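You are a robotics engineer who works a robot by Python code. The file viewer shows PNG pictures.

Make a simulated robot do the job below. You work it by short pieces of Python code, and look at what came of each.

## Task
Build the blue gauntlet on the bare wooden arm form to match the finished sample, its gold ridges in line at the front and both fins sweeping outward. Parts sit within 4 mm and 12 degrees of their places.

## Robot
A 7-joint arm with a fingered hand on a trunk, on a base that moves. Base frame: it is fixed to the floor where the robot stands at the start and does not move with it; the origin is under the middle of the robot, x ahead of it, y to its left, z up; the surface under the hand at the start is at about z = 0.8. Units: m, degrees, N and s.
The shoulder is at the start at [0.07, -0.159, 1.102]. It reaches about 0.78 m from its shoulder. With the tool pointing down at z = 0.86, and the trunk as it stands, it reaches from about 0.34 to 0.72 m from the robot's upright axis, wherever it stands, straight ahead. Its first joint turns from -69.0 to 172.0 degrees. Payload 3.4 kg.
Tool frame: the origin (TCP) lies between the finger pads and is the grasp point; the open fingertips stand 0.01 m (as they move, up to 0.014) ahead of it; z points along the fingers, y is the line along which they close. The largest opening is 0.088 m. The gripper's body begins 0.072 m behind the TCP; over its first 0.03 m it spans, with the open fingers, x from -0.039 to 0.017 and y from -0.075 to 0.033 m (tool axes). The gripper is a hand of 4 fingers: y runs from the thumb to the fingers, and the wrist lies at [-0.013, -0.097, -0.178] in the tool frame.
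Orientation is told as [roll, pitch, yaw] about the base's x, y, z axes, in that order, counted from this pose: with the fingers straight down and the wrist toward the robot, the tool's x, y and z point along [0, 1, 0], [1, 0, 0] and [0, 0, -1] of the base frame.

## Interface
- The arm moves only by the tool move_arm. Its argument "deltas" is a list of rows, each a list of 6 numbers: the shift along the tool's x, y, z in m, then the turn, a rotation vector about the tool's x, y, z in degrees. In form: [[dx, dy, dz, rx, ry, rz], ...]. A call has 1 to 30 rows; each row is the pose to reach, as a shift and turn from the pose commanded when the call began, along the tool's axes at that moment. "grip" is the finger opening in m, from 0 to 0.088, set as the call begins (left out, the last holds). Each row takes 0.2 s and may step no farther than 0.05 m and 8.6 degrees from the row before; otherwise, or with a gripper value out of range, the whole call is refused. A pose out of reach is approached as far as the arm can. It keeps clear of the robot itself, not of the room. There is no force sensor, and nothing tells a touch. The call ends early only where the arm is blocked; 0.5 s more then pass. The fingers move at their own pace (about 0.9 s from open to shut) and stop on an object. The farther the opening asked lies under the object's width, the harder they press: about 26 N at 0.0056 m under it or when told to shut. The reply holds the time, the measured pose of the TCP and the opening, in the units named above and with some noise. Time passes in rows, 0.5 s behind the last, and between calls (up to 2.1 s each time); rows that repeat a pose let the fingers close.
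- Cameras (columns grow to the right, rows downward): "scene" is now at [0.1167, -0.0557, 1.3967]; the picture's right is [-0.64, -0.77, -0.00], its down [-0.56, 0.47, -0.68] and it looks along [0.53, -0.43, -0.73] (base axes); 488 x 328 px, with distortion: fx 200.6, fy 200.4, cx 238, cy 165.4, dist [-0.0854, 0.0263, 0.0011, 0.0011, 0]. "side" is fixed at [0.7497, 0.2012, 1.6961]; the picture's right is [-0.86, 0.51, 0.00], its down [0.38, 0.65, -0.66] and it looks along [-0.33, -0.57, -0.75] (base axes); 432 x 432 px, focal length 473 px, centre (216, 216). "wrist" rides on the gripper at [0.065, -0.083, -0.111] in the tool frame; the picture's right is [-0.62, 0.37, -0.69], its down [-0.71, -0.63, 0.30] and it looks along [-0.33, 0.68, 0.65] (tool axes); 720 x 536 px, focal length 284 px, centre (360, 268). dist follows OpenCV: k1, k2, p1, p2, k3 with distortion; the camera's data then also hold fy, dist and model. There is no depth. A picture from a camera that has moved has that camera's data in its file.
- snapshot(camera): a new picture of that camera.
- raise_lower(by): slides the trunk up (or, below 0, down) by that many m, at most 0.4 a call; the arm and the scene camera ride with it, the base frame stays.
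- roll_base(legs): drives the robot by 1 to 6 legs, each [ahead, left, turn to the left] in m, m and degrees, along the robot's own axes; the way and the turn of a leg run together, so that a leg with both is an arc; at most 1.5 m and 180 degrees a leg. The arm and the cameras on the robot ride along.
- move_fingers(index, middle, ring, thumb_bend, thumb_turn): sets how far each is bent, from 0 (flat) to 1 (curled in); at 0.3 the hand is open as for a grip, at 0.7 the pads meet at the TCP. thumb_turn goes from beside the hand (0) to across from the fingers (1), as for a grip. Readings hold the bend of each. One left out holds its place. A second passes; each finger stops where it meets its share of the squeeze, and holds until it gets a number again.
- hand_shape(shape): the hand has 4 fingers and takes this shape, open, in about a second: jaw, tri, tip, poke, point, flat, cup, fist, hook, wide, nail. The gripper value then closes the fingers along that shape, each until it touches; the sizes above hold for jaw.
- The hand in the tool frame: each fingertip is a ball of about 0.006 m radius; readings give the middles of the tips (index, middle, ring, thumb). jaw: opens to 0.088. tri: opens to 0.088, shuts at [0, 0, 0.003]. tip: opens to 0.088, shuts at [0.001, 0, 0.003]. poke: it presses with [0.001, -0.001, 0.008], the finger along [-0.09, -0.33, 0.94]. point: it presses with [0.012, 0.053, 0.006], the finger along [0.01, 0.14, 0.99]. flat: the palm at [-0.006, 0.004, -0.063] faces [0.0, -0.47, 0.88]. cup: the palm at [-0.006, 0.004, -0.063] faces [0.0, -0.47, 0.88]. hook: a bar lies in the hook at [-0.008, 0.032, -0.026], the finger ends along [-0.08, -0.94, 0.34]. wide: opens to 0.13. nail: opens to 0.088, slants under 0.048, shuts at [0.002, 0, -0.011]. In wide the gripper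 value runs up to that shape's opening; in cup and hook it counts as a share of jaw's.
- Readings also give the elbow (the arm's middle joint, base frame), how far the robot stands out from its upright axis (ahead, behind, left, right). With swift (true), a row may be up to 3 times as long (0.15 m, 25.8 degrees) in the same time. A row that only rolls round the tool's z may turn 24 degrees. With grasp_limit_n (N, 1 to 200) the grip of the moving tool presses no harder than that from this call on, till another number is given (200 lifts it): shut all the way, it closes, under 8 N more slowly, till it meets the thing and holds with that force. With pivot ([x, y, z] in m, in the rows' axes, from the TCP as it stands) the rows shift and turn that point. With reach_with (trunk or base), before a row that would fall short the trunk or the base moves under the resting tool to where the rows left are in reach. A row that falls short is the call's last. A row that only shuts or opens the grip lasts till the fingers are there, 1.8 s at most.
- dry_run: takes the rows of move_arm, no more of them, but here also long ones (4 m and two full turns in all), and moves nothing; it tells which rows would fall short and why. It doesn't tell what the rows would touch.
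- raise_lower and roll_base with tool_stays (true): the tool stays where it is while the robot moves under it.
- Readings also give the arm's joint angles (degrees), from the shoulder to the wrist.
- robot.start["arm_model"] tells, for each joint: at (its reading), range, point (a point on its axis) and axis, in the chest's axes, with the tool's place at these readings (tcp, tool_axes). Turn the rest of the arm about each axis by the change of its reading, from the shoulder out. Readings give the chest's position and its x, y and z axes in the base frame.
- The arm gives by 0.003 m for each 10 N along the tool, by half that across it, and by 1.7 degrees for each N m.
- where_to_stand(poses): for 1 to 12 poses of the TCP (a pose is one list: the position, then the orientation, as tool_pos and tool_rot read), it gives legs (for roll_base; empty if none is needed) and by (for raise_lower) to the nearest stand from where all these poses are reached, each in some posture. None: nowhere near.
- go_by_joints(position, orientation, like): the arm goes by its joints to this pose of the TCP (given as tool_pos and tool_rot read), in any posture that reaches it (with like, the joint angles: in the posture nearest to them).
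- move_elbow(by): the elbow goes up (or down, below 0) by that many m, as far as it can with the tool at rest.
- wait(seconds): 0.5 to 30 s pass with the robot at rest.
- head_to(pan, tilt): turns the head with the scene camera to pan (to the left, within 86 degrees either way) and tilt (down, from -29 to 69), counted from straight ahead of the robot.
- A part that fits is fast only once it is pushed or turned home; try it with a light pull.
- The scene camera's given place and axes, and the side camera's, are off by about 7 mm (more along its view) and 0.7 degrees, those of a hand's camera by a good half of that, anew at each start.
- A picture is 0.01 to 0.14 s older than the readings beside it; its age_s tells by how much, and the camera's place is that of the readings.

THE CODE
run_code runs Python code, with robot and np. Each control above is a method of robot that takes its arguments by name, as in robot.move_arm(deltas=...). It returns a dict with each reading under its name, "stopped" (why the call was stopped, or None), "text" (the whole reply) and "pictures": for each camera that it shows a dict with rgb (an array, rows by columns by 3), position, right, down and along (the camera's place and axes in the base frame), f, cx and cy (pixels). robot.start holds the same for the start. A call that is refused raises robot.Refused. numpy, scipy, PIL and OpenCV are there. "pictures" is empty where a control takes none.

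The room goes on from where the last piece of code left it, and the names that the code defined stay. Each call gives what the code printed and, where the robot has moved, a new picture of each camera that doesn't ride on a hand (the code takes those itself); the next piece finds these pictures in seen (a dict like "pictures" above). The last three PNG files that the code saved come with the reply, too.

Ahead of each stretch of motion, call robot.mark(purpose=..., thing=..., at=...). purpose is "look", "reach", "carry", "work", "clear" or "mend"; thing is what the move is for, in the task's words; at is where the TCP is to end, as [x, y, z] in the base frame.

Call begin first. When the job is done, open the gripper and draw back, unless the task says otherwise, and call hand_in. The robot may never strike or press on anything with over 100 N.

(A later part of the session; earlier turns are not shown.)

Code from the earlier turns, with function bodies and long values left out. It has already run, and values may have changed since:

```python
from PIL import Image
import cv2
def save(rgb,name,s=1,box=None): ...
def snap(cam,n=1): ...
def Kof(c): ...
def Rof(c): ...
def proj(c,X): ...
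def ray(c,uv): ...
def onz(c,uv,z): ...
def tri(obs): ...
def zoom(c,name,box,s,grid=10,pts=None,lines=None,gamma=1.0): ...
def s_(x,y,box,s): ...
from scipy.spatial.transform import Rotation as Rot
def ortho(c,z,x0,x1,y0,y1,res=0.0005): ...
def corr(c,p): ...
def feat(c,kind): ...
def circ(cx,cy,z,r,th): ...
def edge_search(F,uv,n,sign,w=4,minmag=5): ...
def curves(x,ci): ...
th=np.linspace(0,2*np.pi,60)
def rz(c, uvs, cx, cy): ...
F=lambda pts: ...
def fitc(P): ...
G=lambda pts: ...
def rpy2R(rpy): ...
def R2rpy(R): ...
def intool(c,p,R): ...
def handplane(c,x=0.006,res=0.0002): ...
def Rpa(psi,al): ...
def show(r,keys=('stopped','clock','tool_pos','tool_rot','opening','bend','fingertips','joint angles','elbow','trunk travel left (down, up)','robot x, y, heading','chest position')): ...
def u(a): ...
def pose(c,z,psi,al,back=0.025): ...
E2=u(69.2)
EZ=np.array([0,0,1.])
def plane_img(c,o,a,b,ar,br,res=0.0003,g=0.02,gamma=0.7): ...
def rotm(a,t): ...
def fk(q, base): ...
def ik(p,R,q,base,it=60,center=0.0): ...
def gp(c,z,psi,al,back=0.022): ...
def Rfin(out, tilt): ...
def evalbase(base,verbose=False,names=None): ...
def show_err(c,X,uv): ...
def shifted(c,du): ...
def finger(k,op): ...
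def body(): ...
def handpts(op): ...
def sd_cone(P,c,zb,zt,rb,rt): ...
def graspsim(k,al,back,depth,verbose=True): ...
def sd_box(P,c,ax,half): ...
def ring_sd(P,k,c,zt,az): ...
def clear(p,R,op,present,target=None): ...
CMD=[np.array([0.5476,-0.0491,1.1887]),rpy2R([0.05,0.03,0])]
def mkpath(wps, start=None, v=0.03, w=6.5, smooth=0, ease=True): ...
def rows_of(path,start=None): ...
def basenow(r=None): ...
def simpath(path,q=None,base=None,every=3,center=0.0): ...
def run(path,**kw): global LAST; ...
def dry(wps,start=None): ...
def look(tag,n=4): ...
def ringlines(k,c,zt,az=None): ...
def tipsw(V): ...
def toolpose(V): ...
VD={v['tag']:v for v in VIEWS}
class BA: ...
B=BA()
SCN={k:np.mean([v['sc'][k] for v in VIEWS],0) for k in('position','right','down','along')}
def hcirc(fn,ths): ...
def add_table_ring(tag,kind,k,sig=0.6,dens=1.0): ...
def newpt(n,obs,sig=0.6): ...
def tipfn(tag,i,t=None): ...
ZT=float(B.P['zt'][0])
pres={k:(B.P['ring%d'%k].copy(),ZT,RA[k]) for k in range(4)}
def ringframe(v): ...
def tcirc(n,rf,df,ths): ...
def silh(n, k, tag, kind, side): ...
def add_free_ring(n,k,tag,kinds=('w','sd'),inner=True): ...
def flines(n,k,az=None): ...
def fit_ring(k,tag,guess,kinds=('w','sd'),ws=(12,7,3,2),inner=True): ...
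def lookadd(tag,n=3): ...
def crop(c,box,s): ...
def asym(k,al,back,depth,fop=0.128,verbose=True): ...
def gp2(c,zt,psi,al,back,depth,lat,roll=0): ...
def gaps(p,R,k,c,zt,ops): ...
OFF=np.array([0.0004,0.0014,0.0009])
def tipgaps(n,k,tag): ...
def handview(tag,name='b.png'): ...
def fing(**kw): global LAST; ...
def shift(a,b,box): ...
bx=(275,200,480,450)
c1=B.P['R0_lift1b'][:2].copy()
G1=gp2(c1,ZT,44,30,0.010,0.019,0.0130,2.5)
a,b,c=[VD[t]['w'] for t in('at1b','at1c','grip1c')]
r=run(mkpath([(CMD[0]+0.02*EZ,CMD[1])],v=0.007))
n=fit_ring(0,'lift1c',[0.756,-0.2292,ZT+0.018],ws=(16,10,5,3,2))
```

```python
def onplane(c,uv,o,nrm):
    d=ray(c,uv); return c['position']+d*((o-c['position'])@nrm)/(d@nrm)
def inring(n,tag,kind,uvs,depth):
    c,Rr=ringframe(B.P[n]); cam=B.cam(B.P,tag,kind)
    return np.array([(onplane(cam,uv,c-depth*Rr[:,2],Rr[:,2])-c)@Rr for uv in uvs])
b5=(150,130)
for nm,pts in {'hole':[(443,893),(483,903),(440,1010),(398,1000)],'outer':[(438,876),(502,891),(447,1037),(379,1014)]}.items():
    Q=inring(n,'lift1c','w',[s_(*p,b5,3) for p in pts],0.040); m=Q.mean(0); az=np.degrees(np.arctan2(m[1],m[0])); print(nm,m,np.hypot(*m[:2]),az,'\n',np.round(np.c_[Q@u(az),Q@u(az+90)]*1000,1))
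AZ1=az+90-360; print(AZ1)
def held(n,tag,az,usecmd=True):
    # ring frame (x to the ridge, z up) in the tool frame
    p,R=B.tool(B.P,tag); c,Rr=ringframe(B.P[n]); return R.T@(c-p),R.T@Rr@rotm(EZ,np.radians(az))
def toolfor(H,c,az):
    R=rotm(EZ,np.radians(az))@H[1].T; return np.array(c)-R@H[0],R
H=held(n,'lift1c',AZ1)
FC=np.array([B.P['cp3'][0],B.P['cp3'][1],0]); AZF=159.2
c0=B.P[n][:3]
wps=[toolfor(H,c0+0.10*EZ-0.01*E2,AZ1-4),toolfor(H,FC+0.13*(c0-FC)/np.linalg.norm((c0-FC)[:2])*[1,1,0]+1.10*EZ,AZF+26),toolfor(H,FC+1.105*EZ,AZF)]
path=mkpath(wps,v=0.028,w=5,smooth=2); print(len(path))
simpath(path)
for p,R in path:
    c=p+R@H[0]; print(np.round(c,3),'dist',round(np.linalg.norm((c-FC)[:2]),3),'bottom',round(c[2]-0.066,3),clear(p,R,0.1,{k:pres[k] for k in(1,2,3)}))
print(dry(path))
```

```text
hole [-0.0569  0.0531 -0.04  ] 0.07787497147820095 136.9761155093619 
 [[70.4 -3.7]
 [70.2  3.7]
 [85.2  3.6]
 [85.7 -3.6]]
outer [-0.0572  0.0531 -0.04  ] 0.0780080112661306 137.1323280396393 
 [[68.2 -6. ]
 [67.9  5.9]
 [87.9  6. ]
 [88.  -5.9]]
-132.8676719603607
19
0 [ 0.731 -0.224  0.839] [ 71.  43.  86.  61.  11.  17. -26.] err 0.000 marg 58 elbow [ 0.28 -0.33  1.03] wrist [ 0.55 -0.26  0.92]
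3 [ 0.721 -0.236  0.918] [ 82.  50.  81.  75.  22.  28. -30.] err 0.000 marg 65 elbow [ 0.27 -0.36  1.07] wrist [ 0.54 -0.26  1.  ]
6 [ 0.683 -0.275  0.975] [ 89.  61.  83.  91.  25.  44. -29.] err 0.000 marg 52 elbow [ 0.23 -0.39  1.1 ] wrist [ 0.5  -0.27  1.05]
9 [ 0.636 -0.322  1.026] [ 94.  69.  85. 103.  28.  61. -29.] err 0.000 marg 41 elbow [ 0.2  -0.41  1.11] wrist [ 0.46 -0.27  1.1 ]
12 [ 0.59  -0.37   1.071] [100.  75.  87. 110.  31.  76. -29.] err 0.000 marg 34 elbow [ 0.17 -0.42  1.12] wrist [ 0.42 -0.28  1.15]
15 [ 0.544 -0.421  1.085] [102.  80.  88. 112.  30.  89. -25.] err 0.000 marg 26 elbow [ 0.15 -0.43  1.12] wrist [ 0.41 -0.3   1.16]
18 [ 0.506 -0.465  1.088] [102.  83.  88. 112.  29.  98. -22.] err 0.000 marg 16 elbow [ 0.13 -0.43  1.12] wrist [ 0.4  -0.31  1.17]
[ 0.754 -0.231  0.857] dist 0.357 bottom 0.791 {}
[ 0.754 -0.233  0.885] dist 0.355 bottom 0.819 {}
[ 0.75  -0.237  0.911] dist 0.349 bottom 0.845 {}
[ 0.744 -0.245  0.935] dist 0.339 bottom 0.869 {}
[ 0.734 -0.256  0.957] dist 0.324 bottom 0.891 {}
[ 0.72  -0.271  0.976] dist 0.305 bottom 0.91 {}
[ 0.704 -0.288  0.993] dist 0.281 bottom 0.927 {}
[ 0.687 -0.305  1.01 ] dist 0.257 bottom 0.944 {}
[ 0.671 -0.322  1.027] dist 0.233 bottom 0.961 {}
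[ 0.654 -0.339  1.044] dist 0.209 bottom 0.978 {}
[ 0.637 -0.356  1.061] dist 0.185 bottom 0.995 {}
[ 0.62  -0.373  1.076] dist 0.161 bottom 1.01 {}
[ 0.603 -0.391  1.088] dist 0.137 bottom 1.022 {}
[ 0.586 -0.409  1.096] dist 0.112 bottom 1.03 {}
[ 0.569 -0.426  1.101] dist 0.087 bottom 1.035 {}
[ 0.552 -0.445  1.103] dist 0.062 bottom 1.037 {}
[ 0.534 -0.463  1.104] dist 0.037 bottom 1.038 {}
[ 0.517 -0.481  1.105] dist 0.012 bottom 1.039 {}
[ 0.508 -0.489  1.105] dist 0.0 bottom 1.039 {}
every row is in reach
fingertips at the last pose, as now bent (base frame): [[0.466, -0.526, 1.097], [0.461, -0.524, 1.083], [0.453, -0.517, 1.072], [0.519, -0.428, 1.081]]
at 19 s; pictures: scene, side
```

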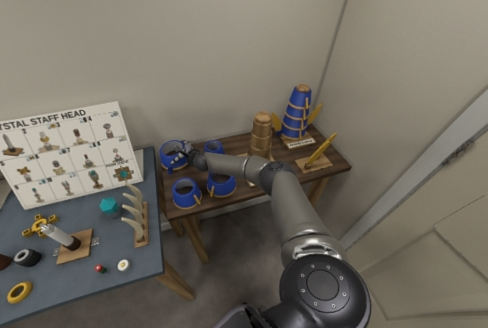

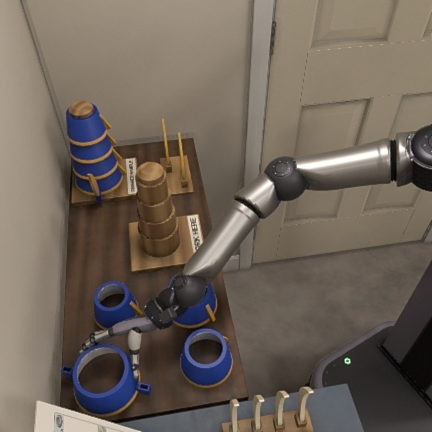

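```python
wps[2]=toolfor(H,FC+1.11*EZ,AZF)
path=mkpath(wps+[toolfor(H,FC+1.003*EZ,AZF)],v=0.028,w=5,smooth=1.3); print(len(path))
for p,R in path[-9:]:
    c=p+R@H[0]; print(np.round(c,3),'dist',round(np.linalg.norm((c-FC)[:2]),3),'bottom',round(c[2]-0.066,3))
r=run(path); show(r,('opening','bend','fingertips'))
V=lookadd('over1')
p,R=B.tool(B.P,'over1')
n=fit_ring(0,'over1',p+R@H[0],ws=(10,5,3,2)); tipgaps(n,0,'over1')
STEPS=[(0.842,0.047),(0.8945,0.042),(0.947,0.037),(1.0,0.032),(1.0155,0.0286)]
def formlines(): return [circ(FC[0],FC[1],z,rr,th) for z,rr in STEPS]
zoom(B.cam(B.P,'over1','w'),'a.png',(150,130,520,536),3,grid=50,lines=flines(n,0)+formlines()[-2:],gamma=0.8)
zoom(B.cam(B.P,'over1','sd'),'b.png',(100,130,230,280),8,lines=flines(n,0)+formlines(),gamma=0.8)
zoom(B.cam(B.P,'over1','w'),'c.png',(0,0,720,536),2,grid=50,gamma=0.8)
```

```text
23
[ 0.571 -0.424  1.103] dist 0.09 bottom 1.037
[ 0.554 -0.442  1.105] dist 0.065 bottom 1.039
[ 0.537 -0.46   1.107] dist 0.04 bottom 1.041
[ 0.521 -0.476  1.105] dist 0.019 bottom 1.039
[ 0.512 -0.486  1.094] dist 0.005 bottom 1.028
[ 0.508 -0.489  1.072] dist 0.0 bottom 1.006
[ 0.508 -0.489  1.045] dist 0.0 bottom 0.979
[ 0.508 -0.489  1.017] dist 0.0 bottom 0.951
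[ 0.508 -0.489  1.003] dist 0.0 bottom 0.937
stopped None t 23.8 pos [0.5039, -0.465, 0.9889] err mm [-2.1 -0.3  3.4] deg [-0.09 -0.08 -0.01] open 0.0973 
 q [94.5, 83.1, 78.6, 113.9, 22.0, 92.3, -7.8] elbow [0.1295, -0.4313, 1.1029] chest [-0.0002, -0.0009, 1.1025]
opening 0.0973
bend [0.11, 0.13, 0.11, 0.07, 1.0]
fingertips [[0.0068, 0.0732, -0.0142], [-0.0098, 0.0747, -0.012], [-0.0228, 0.0713, -0.0145], [-0.0106, -0.0378, 0.0019]]
R0_over1 [ 0.5074 -0.4905  1.0059  0.0764  0.3246] sd [0.0002 0.0003 0.0004 0.108  0.1272] cost (np.float64(36.77857076341457), 200) 
 in tool [0.0221 0.0207 0.003 ] axis in tool [ 0.8806 -0.0459 -0.4716] T [ 0.0005 -0.0011  0.0007  0.0087 -0.0195  0.0034]
  depth 7.7 gap 3.8 az 222
  depth 23.5 gap 4.3 az 217
  depth 33.6 gap 3.7 az 208
  depth 25.5 gap 5.9 az 81
at 24 s; pictures: scene, side, a.png, b.png, c.png
```

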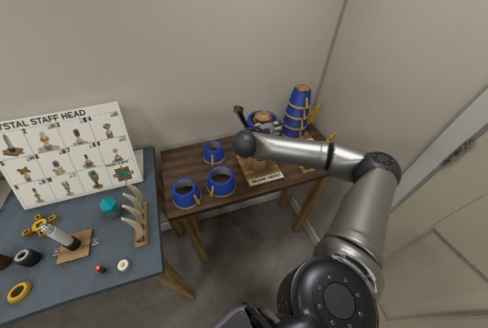

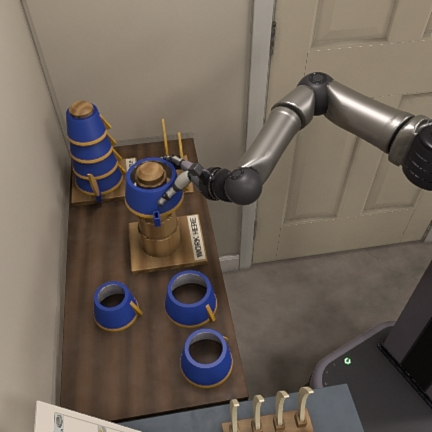

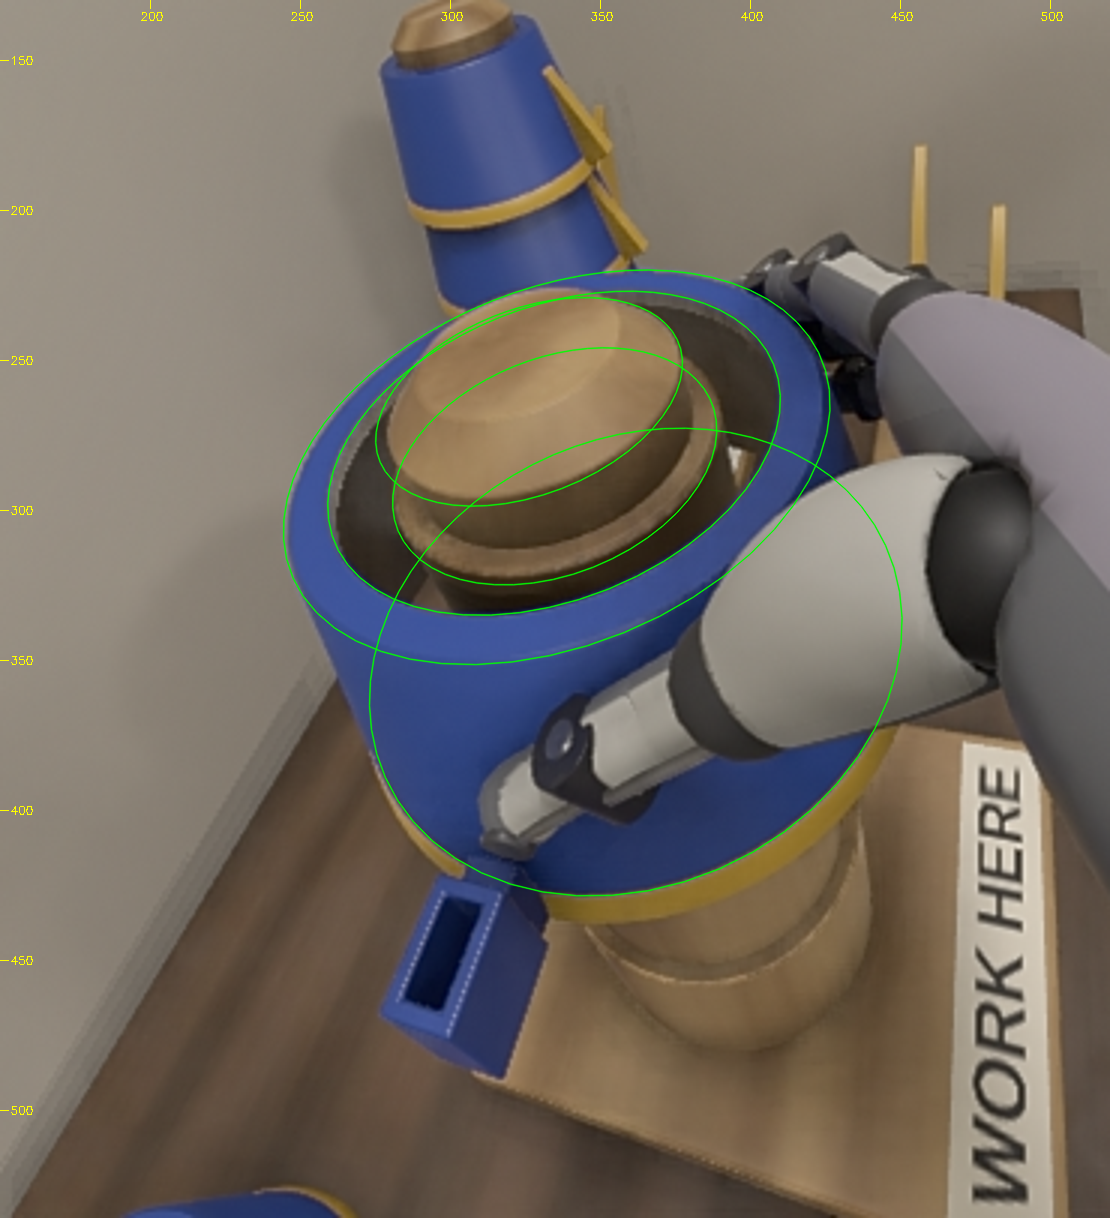

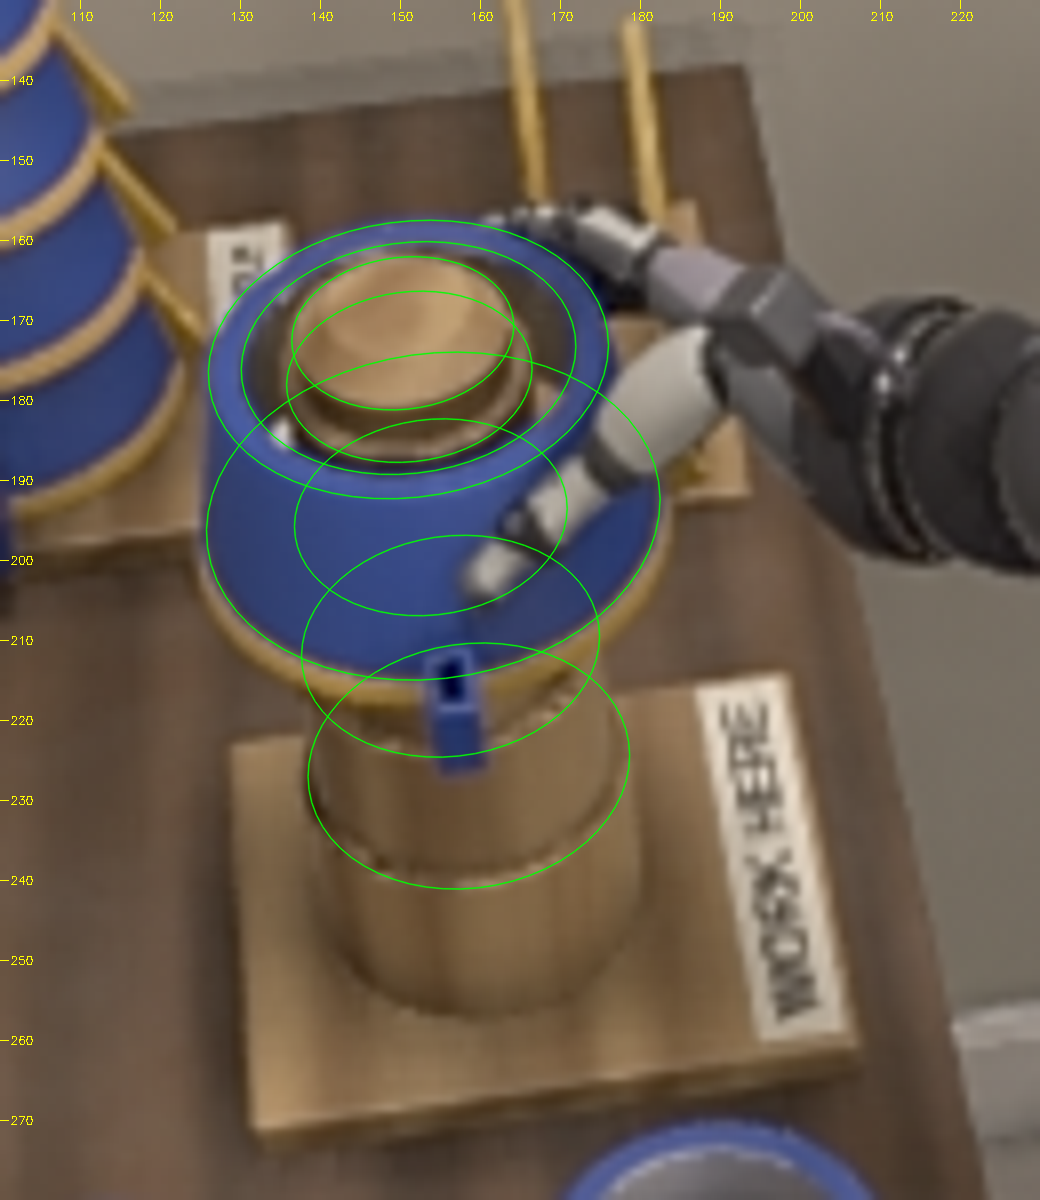

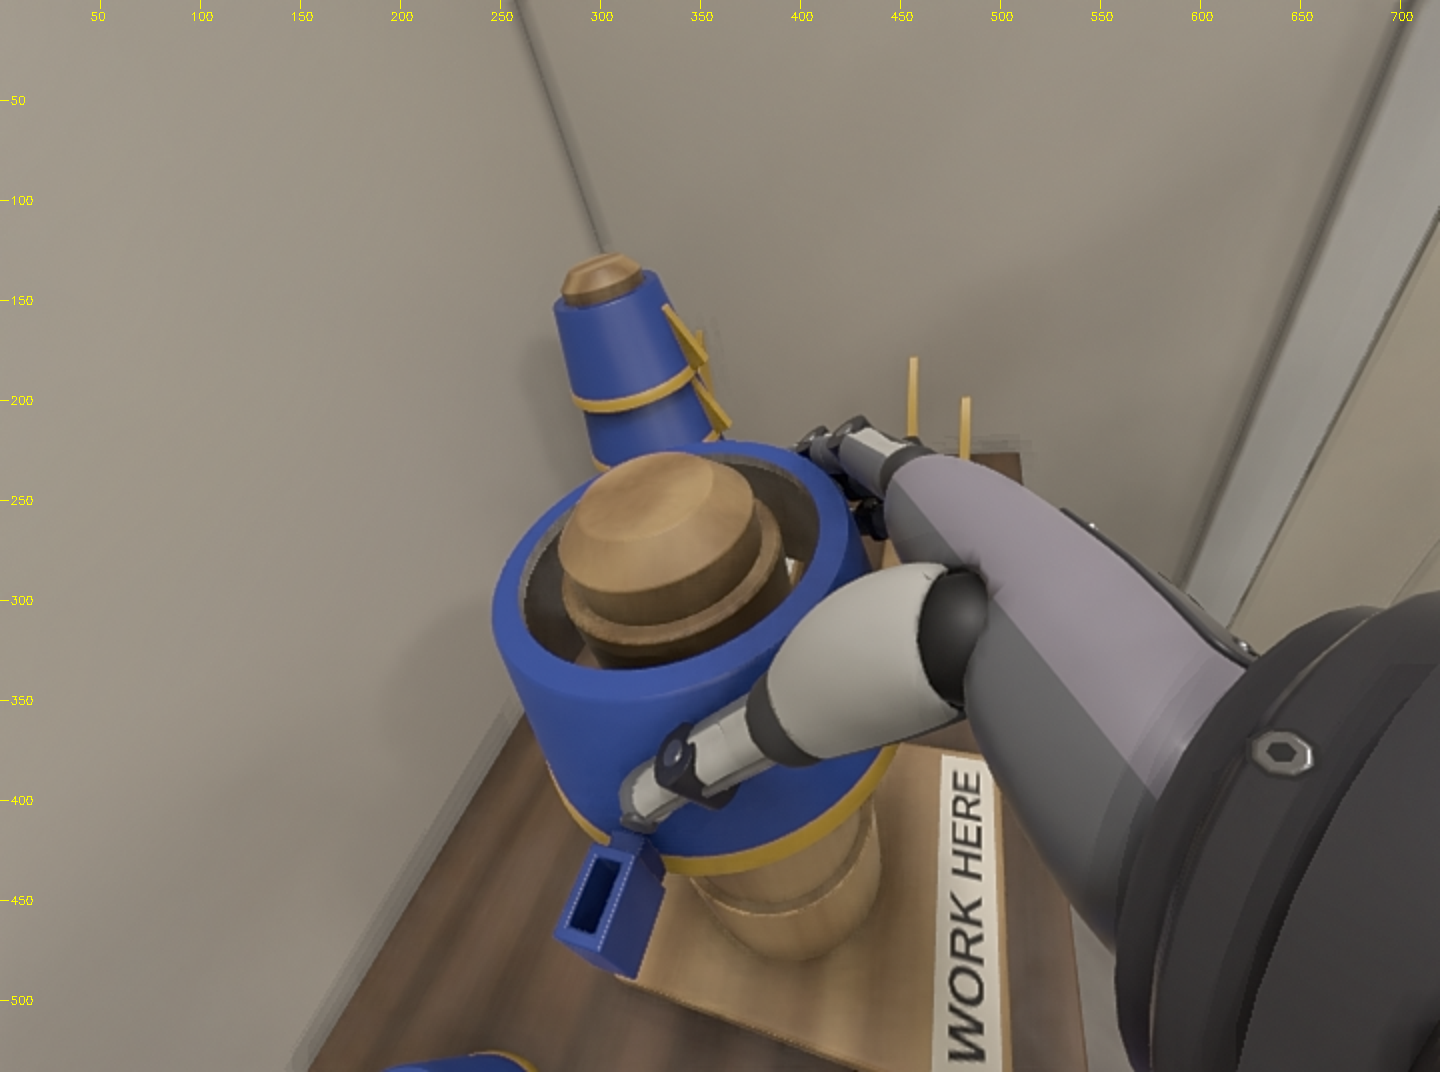

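```python
B.add('form',[0.508,-0.491]); B.add('plug',[0.028,1.016]); B.add('st4',[0.032,1.0]); B.add('st',[0.005,0.0527],[0.0003,0.003]); B.add('fbase',[0.047,0.775],[0.002,0.01])
def azto(tag,kind,c):
    d=B.cam(B.P,tag,kind)['position'][:2]-np.array(c[:2]); return np.arctan2(d[1],d[0])
def stepf(i): return lambda P:(*P['form'],P['st4'][1]-(3-i)*P['st'][1],P['st4'][0]+(3-i)*P['st'][0])
a0=azto('over1','w',FC)
B.curve('over1','w',hcirc(lambda P:(*P['form'],P['plug'][1],P['plug'][0]),a0+np.linspace(-1.3,1.5,30)),'lum',-1,0.5,3,name='form_plug')
B.curve('over1','w',hcirc(lambda P:(*P['form'],P['st4'][1],P['plug'][0]),a0+np.linspace(-1.0,1.1,20)),'lum',1,0.6,3,name='form_plugbase')
B.curve('over1','w',hcirc(stepf(3),a0+np.linspace(-1.3,1.4,30)),'lum',-1,0.5,3,name='form_s4')
B.curve('over1','w',hcirc(stepf(0),a0+np.linspace(-0.7,1.1,20)),'lum',-1,0.8,2,name='form_s1')
a0=azto('start','sd',FC)
B.curve('start','sd',hcirc(lambda P:(*P['form'],P['plug'][1],P['plug'][0]),a0+np.linspace(-1.3,1.3,14)),'lum',-1,0.4,3,name='form_plug')
for i in range(4): B.curve('start','sd',hcirc(stepf(i),a0+np.linspace(-1.2,1.2,14)),'lum',-1,0.6,2,name='form_s%d'%(i+1))
B.curve('start','sd',hcirc(lambda P:(*P['form'],P['fbase'][1],P['fbase'][0]),a0+np.linspace(-1.2,1.2,14)),'lum',1,0.6,2,name='form_base')
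isf=lambda c:c['name'].startswith('form')
for w_ in (4,2.5,2):
    B.search(w_,lambda c:isf(c) and c['kind']=='w'); B.search(1.5,lambda c:isf(c) and c['kind']!='w'); print(B.solve(['form','plug','st4','st','fbase'],isf,cov=True))
for k in ['form','plug','st4','st','fbase']: print(k,B.P[k],B.sd[k])
B.resid(B.P,isf,True);
def formlines(): return [circ(*stepf(i)(B.P),th) for i in range(4)]+[circ(*B.P['form'],B.P['plug'][1],B.P['plug'][0],th),circ(*B.P['form'],B.P['fbase'][1],B.P['fbase'][0],th)]
zoom(B.cam(B.P,'over1','w'),'a.png',(230,200,510,500),4,grid=50,lines=formlines(),gamma=0.8)
zoom(B.cam(B.P,'start','sd'),'b.png',(115,150,225,280),8,lines=formlines(),gamma=0.8)
```

```text
(np.float64(35.71143301281644), 175)
(np.float64(32.046025506776466), 176)
(np.float64(28.558482841793758), 175)
form [ 0.5085 -0.4935] [0.0001 0.0004]
plug [0.0278 1.0123] [0.0001 0.0003]
st4 [0.0334 0.999 ] [0.0001 0.0004]
st [0.0047 0.0544] [0.0001 0.0004]
fbase [0.0478 0.7748] [0.0011 0.0021]
over1 w form_plug n 30/30 med -0.03 mad 0.17
over1 w form_plugbase n 20/20 med 0.32 mad 0.32
over1 w form_s4 n 30/30 med -0.06 mad 0.27
over1 w form_s1 n 13/20 med 0.10 mad 0.32
start sd form_plug n 14/14 med -0.08 mad 0.20
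start sd form_s1 n 12/14 med 0.05 mad 0.21
start sd form_s2 n 12/14 med -0.22 mad 0.22
start sd form_s3 n 13/14 med -0.20 mad 0.20
start sd form_s4 n 13/14 med -0.33 mad 0.43
start sd form_base n 14/14 med 0.02 mad 0.09
at 24 s; pictures: a.png, b.png
```

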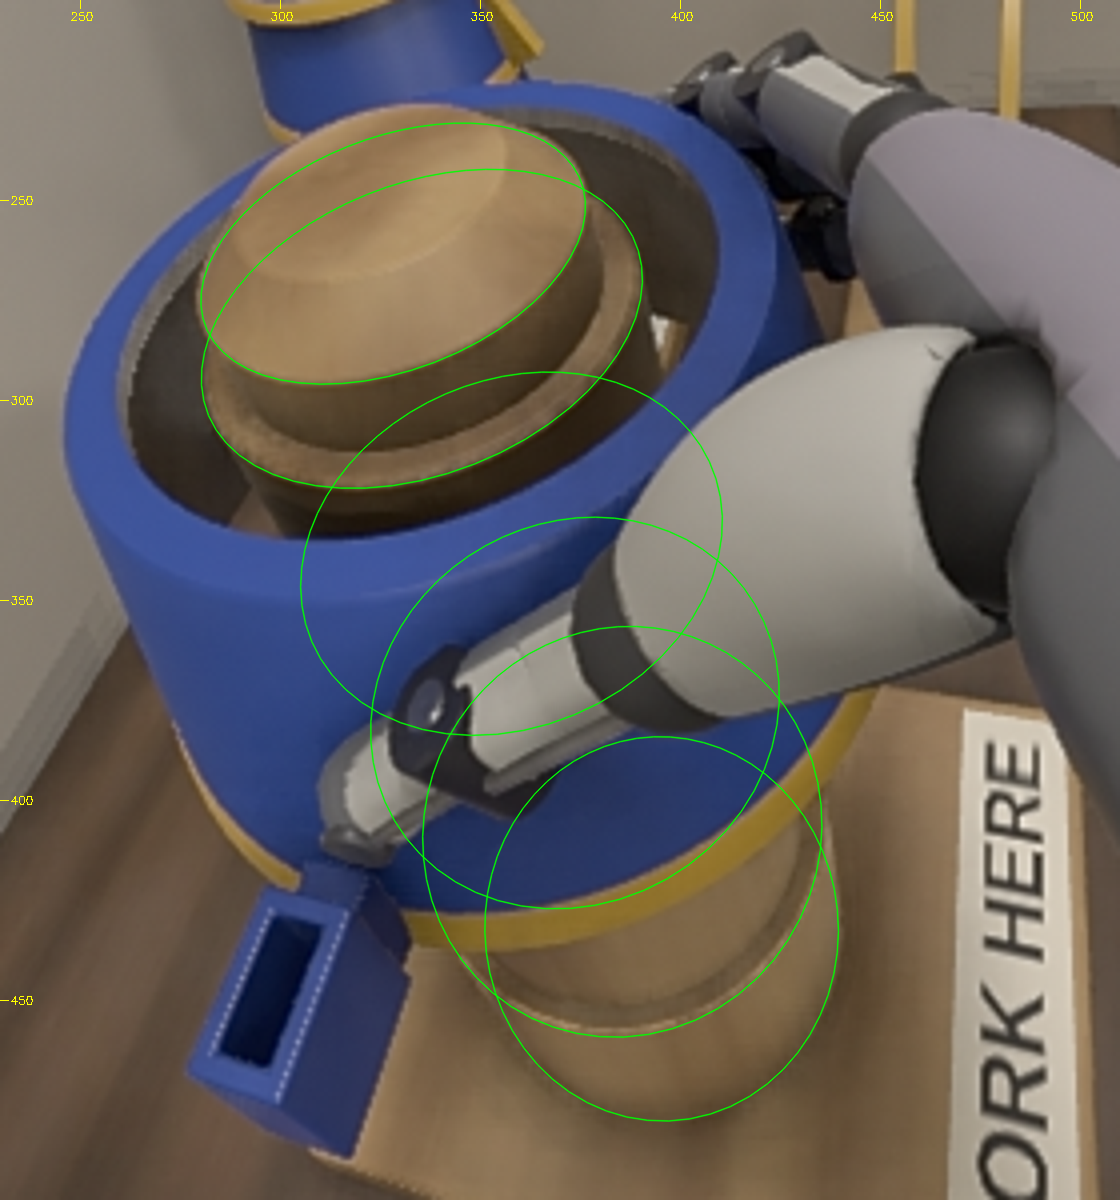

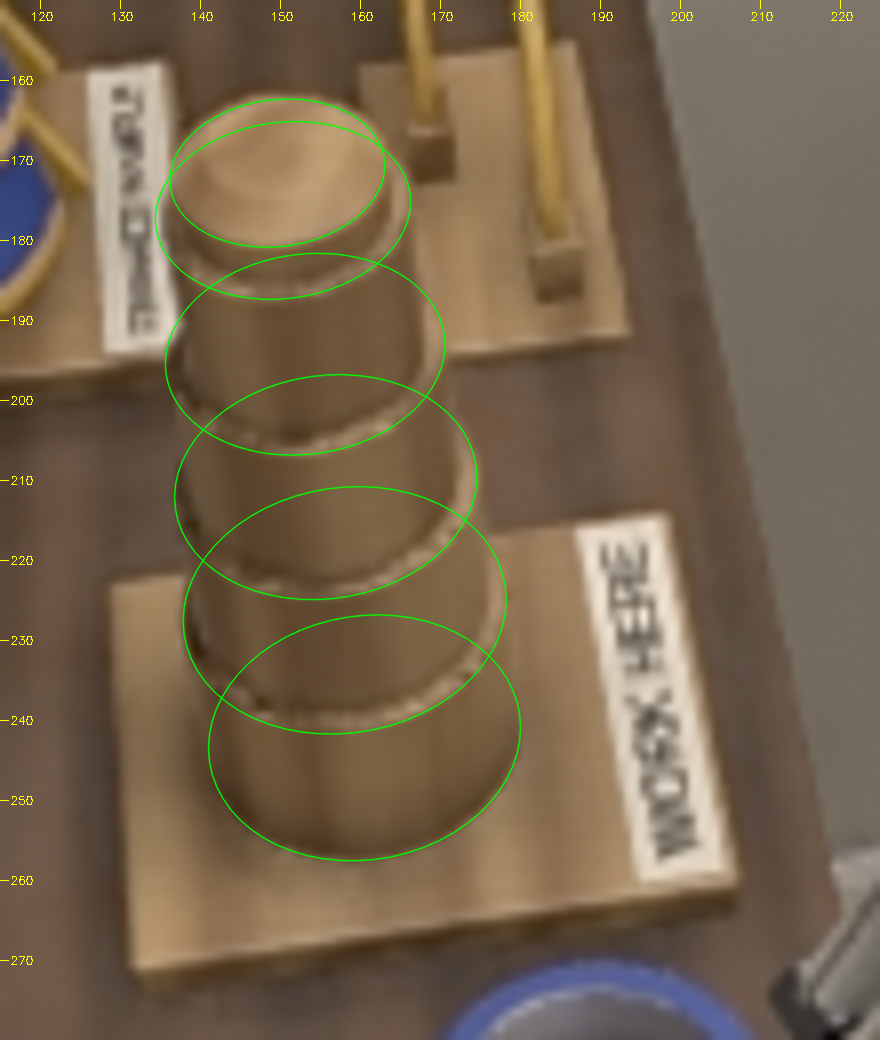

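```python
def fsil(tag,kind,i,side,d0=0.012,d1=0.04):
    def f(P):
        cx,cy,z,rr=stepf(i)(P); e=B.cam(P,tag,kind)['position'][:2]-[cx,cy]
        a=np.arctan2(e[1],e[0])+side*np.arccos(rr/np.linalg.norm(e)); d=np.linspace(d0,d1,6)
        g=lambda d,dr:np.stack([np.full(6,cx+(rr+dr)*np.cos(a)),np.full(6,cy+(rr+dr)*np.sin(a)),z-d],1)
        return g(d,0),g(d+0.001,0),g(d,0.001)
    return f
for i in range(1,4):
    for s in(1,-1): B.curve('start','sc',fsil('start','sc',i,s),'gold',-1,0.3,2,name='form_sil%d%+d'%(i,s))
for i in range(0,3):
    for s in(1,-1): B.curve('start','sd',fsil('start','sd',i,s),'gold',-1,0.4,2,name='form_sil%d%+d'%(i,s))
a0=azto('start','sc',FC)
B.curve('start','sc',hcirc(lambda P:(*P['form'],P['plug'][1],P['plug'][0]),a0+np.linspace(-1.0,1.0,8)),'lum',-1,0.4,3,name='form_plug')
B.curve('start','sc',hcirc(lambda P:(*P['form'],P['fbase'][1],P['fbase'][0]),a0+np.linspace(-1.2,1.2,10)),'lum',1,0.5,2,name='form_base')
for w_ in (2.5,1.5):
    B.search(w_,isf); print(B.solve(['form','plug','st4','st','fbase'],isf,cov=True))
for k in ['form','plug','st4','st','fbase']: print(k,B.P[k],B.sd[k])
B.resid(B.P,isf,True);
zoom(B.cam(B.P,'start','sc'),'a.png',(230,100,295,190),12,lines=formlines(),gamma=0.8)
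zoom(B.cam(B.P,'over1','sc'),'b.png',(225,90,300,150),14,lines=formlines()[-3:-1]+flines('R0_over1',0),gamma=0.8)
print(VD['over1']['sc']['position'],VD['over1']['sc']['along'],SCN)
```

```text
(np.float64(92.5862371505535), 247)
(np.float64(36.49666070944949), 239)
form [ 0.5083 -0.4928] [0.0001 0.0002]
plug [0.0276 1.0126] [0.0001 0.0002]
st4 [0.0331 0.9994] [0.0001 0.0002]
st [0.0044 0.0548] [0.0001 0.0003]
fbase [0.0477 0.7753] [0.001  0.0018]
over1 w form_plug n 30/30 med -0.07 mad 0.15
over1 w form_plugbase n 20/20 med 0.34 mad 0.34
over1 w form_s4 n 30/30 med -0.05 mad 0.17
over1 w form_s1 n 12/20 med -0.03 mad 0.24
start sd form_plug n 14/14 med -0.10 mad 0.18
start sd form_s1 n 12/14 med 0.20 mad 0.25
start sd form_s2 n 13/14 med -0.27 mad 0.27
start sd form_s3 n 13/14 med -0.26 mad 0.26
start sd form_s4 n 13/14 med -0.45 mad 0.49
start sd form_base n 14/14 med -0.02 mad 0.11
start sc form_sil1+1 n 6/6 med -0.10 mad 0.10
start sc form_sil1-1 n 6/6 med 0.12 mad 0.12
start sc form_sil2+1 n 6/6 med 0.15 mad 0.15
start sc form_sil2-1 n 6/6 med 0.08 mad 0.09
start sc form_sil3+1 n 4/6 med 0.74 mad 0.74
start sc form_sil3-1 n 6/6 med 0.13 mad 0.13
start sd form_sil0+1 n 0/6 med 0.00 mad 0.00
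start sd form_sil0-1 n 0/6 med 0.00 mad 0.00
start sd form_sil1+1 n 3/6 med -0.02 mad 0.02
start sd form_sil1-1 n 0/6 med 0.00 mad 0.00
start sd form_sil2+1 n 3/6 med 0.07 mad 0.07
start sd form_sil2-1 n 6/6 med 0.18 mad 0.20
start sc form_plug n 8/8 med 0.12 mad 0.12
start sc form_base n 10/10 med -0.02 mad 0.16
[ 0.1163 -0.057   1.397 ] [ 0.5264 -0.4338 -0.7313] {'position': array([ 0.1167, -0.056 ,  1.3967]), 'right': array([-0.637 , -0.7709, -0.0005]), 'down': array([-0.5634,  0.466 , -0.6822]), 'along': array([ 0.5262, -0.4343, -0.7311])}
at 24 s; pictures: a.png, b.png
```

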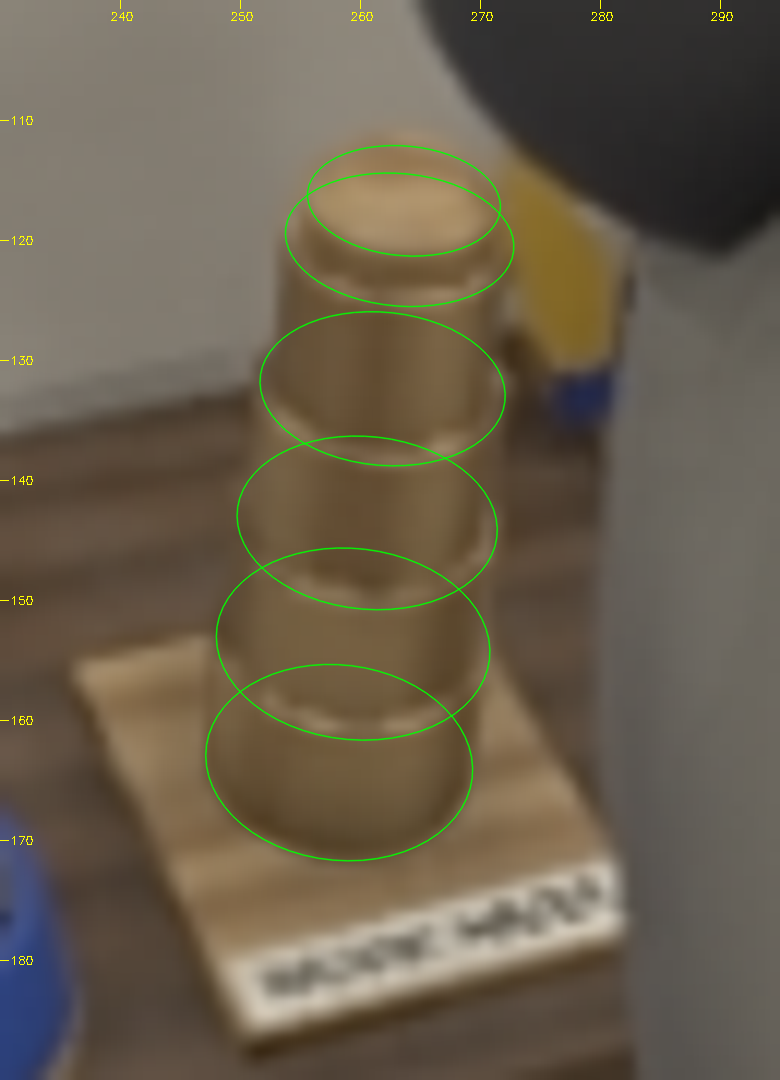

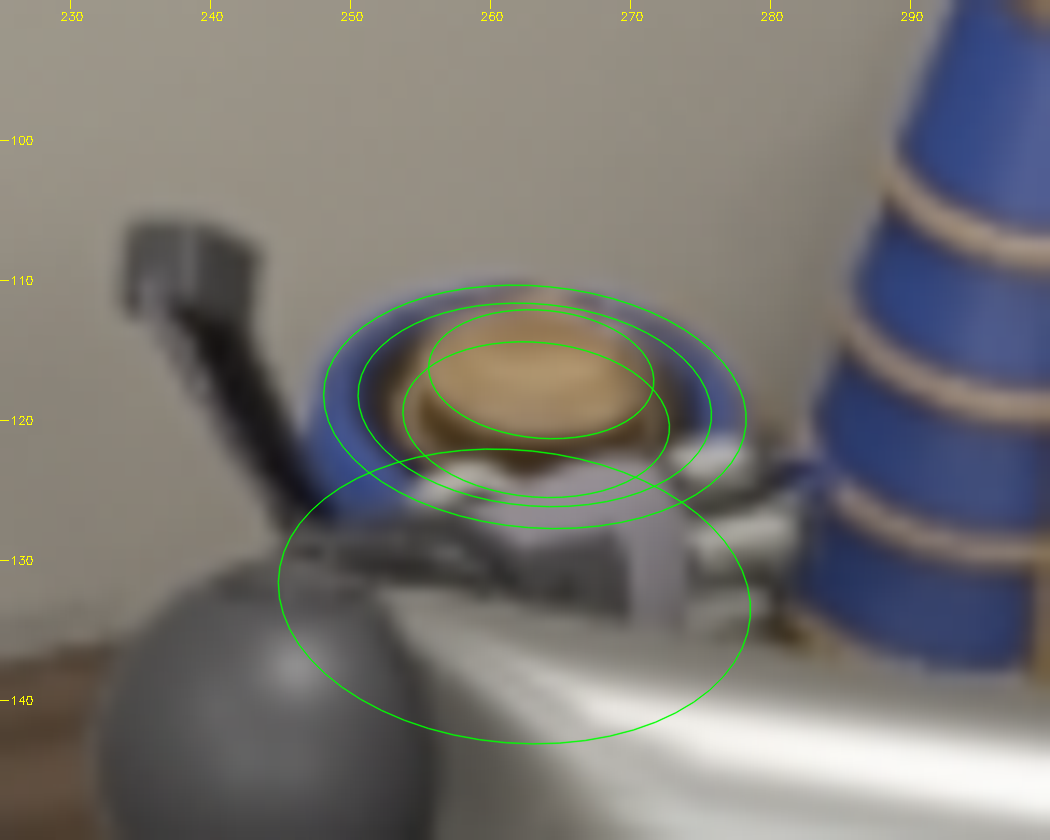

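```python
FC=np.array([0.5083,-0.4922,0])
n='R0_over1'
Q=inring(n,'over1','w',[s_(*p,(230,200),4) for p in [(277,915),(322,925),(268,1068),(214,1055)]],0.040); m=Q.mean(0); az=np.degrees(np.arctan2(m[1],m[0])); print(az+90,np.hypot(*m[:2]))
# table / plate direction from this wrist view
cam=B.cam(B.P,'over1','w')
for a_,b_ in [((985,756),(1003,1070)),((615,976),(895,1070))]:
    d=onz(cam,np.array(b_)/2,0.775)-onz(cam,np.array(a_)/2,0.775); print('plate edge',np.degrees(np.arctan2(d[1],d[0])))
def target_cmd(n,az,c,azt,level=1.0):
    # commanded pose that takes the measured ring to centre c, upright, ridge at azt
    c0,Rr=ringframe(B.P[n]); dR=rotm(EZ,np.radians(azt-az))@Rot.from_rotvec(level*Rot.from_matrix(Rr.T).as_rotvec()).as_matrix()
    return np.array(c)+dR@(CMD[0]-c0),dR@CMD[1]
tg=target_cmd(n,az+90,FC+0.903*EZ,AZF)
mid=(tg[0]+0.07*EZ,tg[1])
r=run(mkpath([mid,tg],v=0.022))
V=lookadd('low1')
H=held(n,'over1',az+90); p,R=B.tool(B.P,'low1')
n=fit_ring(0,'low1',p+R@H[0],ws=(5,3,2)); tipgaps(n,0,'low1')
zoom(B.cam(B.P,'low1','w'),'a.png',(150,20,520,500),3,grid=50,lines=flines(n,0)+formlines()[1:-1],gamma=0.7)
zoom(B.cam(B.P,'low1','sd'),'b.png',(100,150,230,280),8,lines=flines(n,0)+formlines()[1:-1],gamma=0.8)
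```

```text
159.31284108315364 0.07812736973627199
plate edge 70.80686050485888
plate edge 160.44629788648368
stopped None t 25.5 pos [0.5052, -0.4636, 0.8849] err mm [-1.8  2.8  2.3] deg [ 0.04  0.11 -0.1 ] open 0.0973 
 q [81.4, 77.4, 73.8, 107.0, 14.9, 86.3, 7.5] elbow [0.1558, -0.4263, 1.0827] chest [0.0003, -0.0024, 1.1022]
R0_low1 [ 0.51   -0.4895  0.902  -0.2839  0.0176] sd [0.0002 0.0003 0.0004 0.1347 0.1394] cost (np.float64(18.862340179668767), 145) 
 in tool [0.0221 0.0206 0.0029] axis in tool [ 0.8776 -0.0491 -0.477 ] T [ 0.0014 -0.0007  0.0002 -0.0133 -0.018   0.0113]
  depth 7.9 gap 3.8 az 222
  depth 23.5 gap 4.3 az 217
  depth 33.6 gap 3.8 az 208
  depth 25.4 gap 5.9 az 80
at 26 s; pictures: scene, side, a.png, b.png
```

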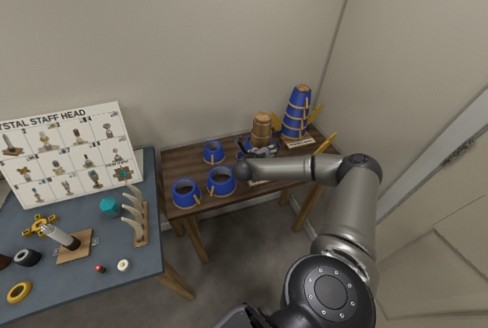

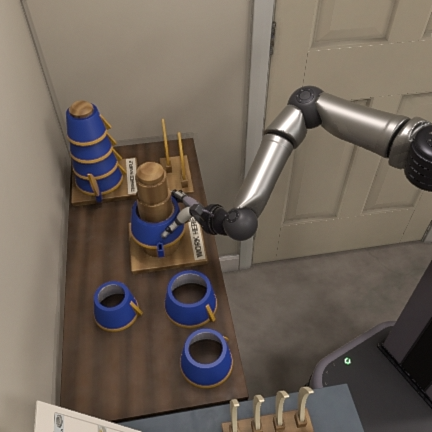

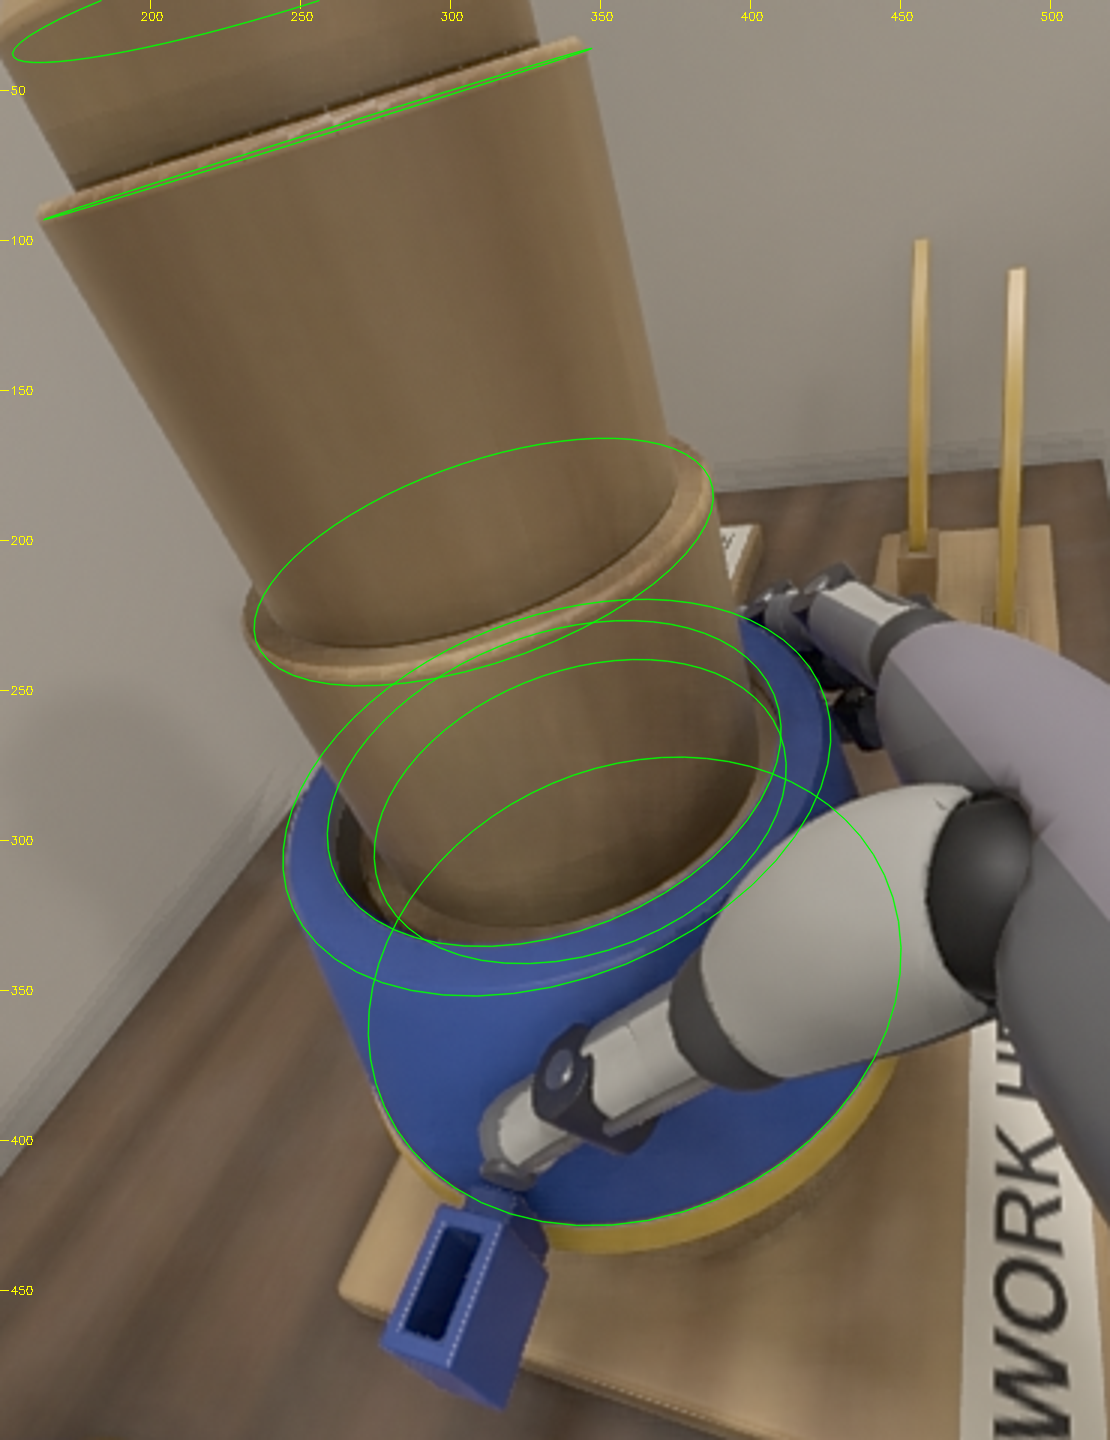

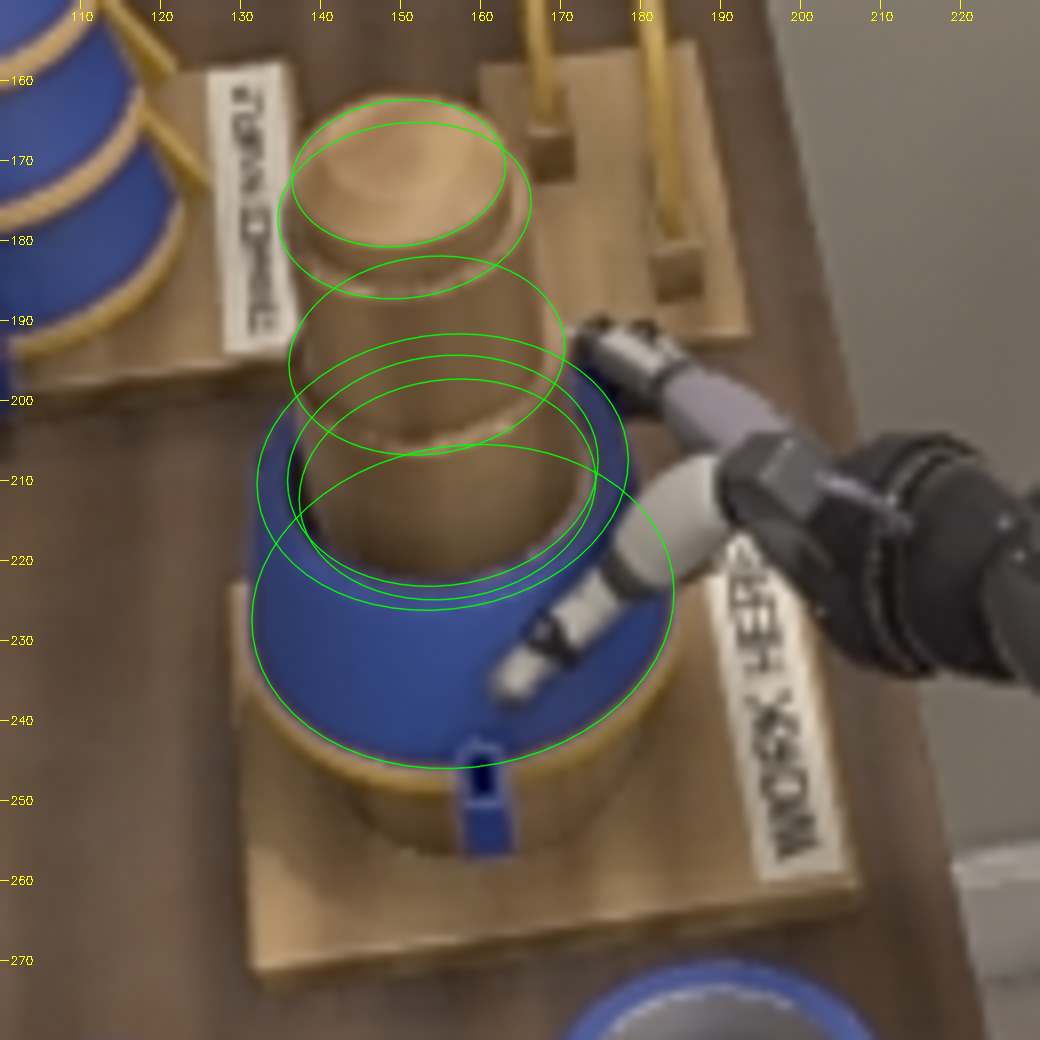

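```python
def fsil(tag,kind,i,side,d0=0.012,d1=0.04,m=6):
    def f(P):
        cx,cy,z,rr=stepf(i)(P); e=B.cam(P,tag,kind)['position'][:2]-[cx,cy]
        a=np.arctan2(e[1],e[0])+side*np.arccos(rr/np.linalg.norm(e)); d=np.linspace(d0,d1,m)
        g=lambda d,dr:np.stack([np.full(m,cx+(rr+dr)*np.cos(a)),np.full(m,cy+(rr+dr)*np.sin(a)),z-d],1)
        return g(d,0),g(d+0.001,0),g(d,0.001)
    return f
def add_form_view(tag,steps,junction=()):
    a0=azto(tag,'w',FC)
    for i,d1 in steps:
        for s in(1,-1): B.curve(tag,'w',fsil(tag,'w',i,s,0.005,d1,10),'gold',-1,0.4,2,name='form_sil%d%+d'%(i,s))
    for i in junction:  # foot of step i+1 on the ledge of step i
        B.curve(tag,'w',hcirc(lambda P,i=i:(*P['form'],stepf(i)(P)[2]+P['cham'][0],stepf(i+1)(P)[3]),a0+np.linspace(-1.2,1.2,20)),'lum',1,0.5,2,name='form_j%d'%i)
B.add('cham',[0.001],[0.002])
add_form_view('low1',[(3,0.045),(2,0.035)],junction=(2,1))
# loosen the crude step edges seen from far
for c in B.curves:
    if c['kind']=='sd' and c['name'] in('form_s1','form_s2','form_s3','form_s4'): c['sig']=1.5
    if c['name']=='form_s1' and c['kind']=='w': c['sig']=1.5
B.prior['st']=(np.array([0.005,0.0527]),np.array([0.0001,0.003]))
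sel=lambda c:isf(c) or c['name'] in('R0_low1','R0_over1')
free=['form','plug','st4','st','fbase','cham','Tlow1','Tover1','R0_low1','R0_over1']
for w_ in (5,3,2):
    B.search(w_,lambda c:isf(c) and c['tag']=='low1'); print(B.solve(free,sel,cov=True))
for k in free: print(k,B.P[k],B.sd[k])
B.resid(B.P,lambda c:sel(c) and c['kind']=='w',True);
zoom(B.cam(B.P,'low1','w'),'a.png',(150,20,470,360),4,grid=50,lines=flines(n,0)+formlines()[1:-1],gamma=0.7)
```

```text
(np.float64(150.9950787540426), 664)
(np.float64(107.7619209123318), 661)
(np.float64(99.3252749915921), 661)
form [ 0.5083 -0.4926] [0.0001 0.0003]
plug [0.0275 1.0127] [0.0001 0.0003]
st4 [0.0329 0.9994] [0.0001 0.0003]
st [0.0049 0.0533] [0.     0.0002]
fbase [0.0477 0.7756] [0.001  0.0018]
cham [0.0011] [0.0004]
Tlow1 [ 0.0011 -0.0009 -0.      0.0032 -0.129   0.0077] [0.0001 0.0002 0.0003 0.0637 0.0443 0.0699]
Tover1 [ 0.0006 -0.0012  0.0005  0.0253 -0.0252  0.0051] [0.0001 0.0002 0.0003 0.0622 0.0652 0.0699]
R0_low1 [ 0.5097 -0.4897  0.9017 -0.2535 -0.0875] [0.0001 0.0002 0.0003 0.132  0.1304]
R0_over1 [ 0.5075 -0.4906  1.0057  0.0969  0.319 ] [0.0001 0.0002 0.0003 0.1048 0.1256]
over1 w R0_over1 n 49/54 med -0.10 mad 0.10
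over1 w R0_over1 n 19/24 med 0.47 mad 0.51
over1 w R0_over1 n 20/30 med 0.09 mad 0.11
over1 w R0_over1 n 5/10 med -0.16 mad 0.16
over1 w R0_over1 n 10/10 med -0.23 mad 0.23
over1 w form_plug n 30/30 med -0.08 mad 0.16
over1 w form_plugbase n 20/20 med 0.40 mad 0.40
over1 w form_s4 n 30/30 med -0.10 mad 0.15
over1 w form_s1 n 12/20 med 0.11 mad 0.31
low1 w R0_low1 n 32/54 med 0.02 mad 0.08
low1 w R0_low1 n 3/24 med 0.83 mad 0.83
low1 w R0_low1 n 20/30 med 0.02 mad 0.06
low1 w R0_low1 n 5/10 med -0.30 mad 0.30
low1 w R0_low1 n 10/10 med -0.19 mad 0.19
low1 w form_sil3+1 n 10/10 med 0.07 mad 0.07
low1 w form_sil3-1 n 10/10 med -0.02 mad 0.05
low1 w form_sil2+1 n 8/10 med -0.13 mad 0.24
low1 w form_sil2-1 n 10/10 med 0.07 mad 0.29
low1 w form_j2 n 18/20 med -0.00 mad 0.07
low1 w form_j1 n 20/20 med 0.02 mad 0.13
at 26 s; pictures: a.png
```

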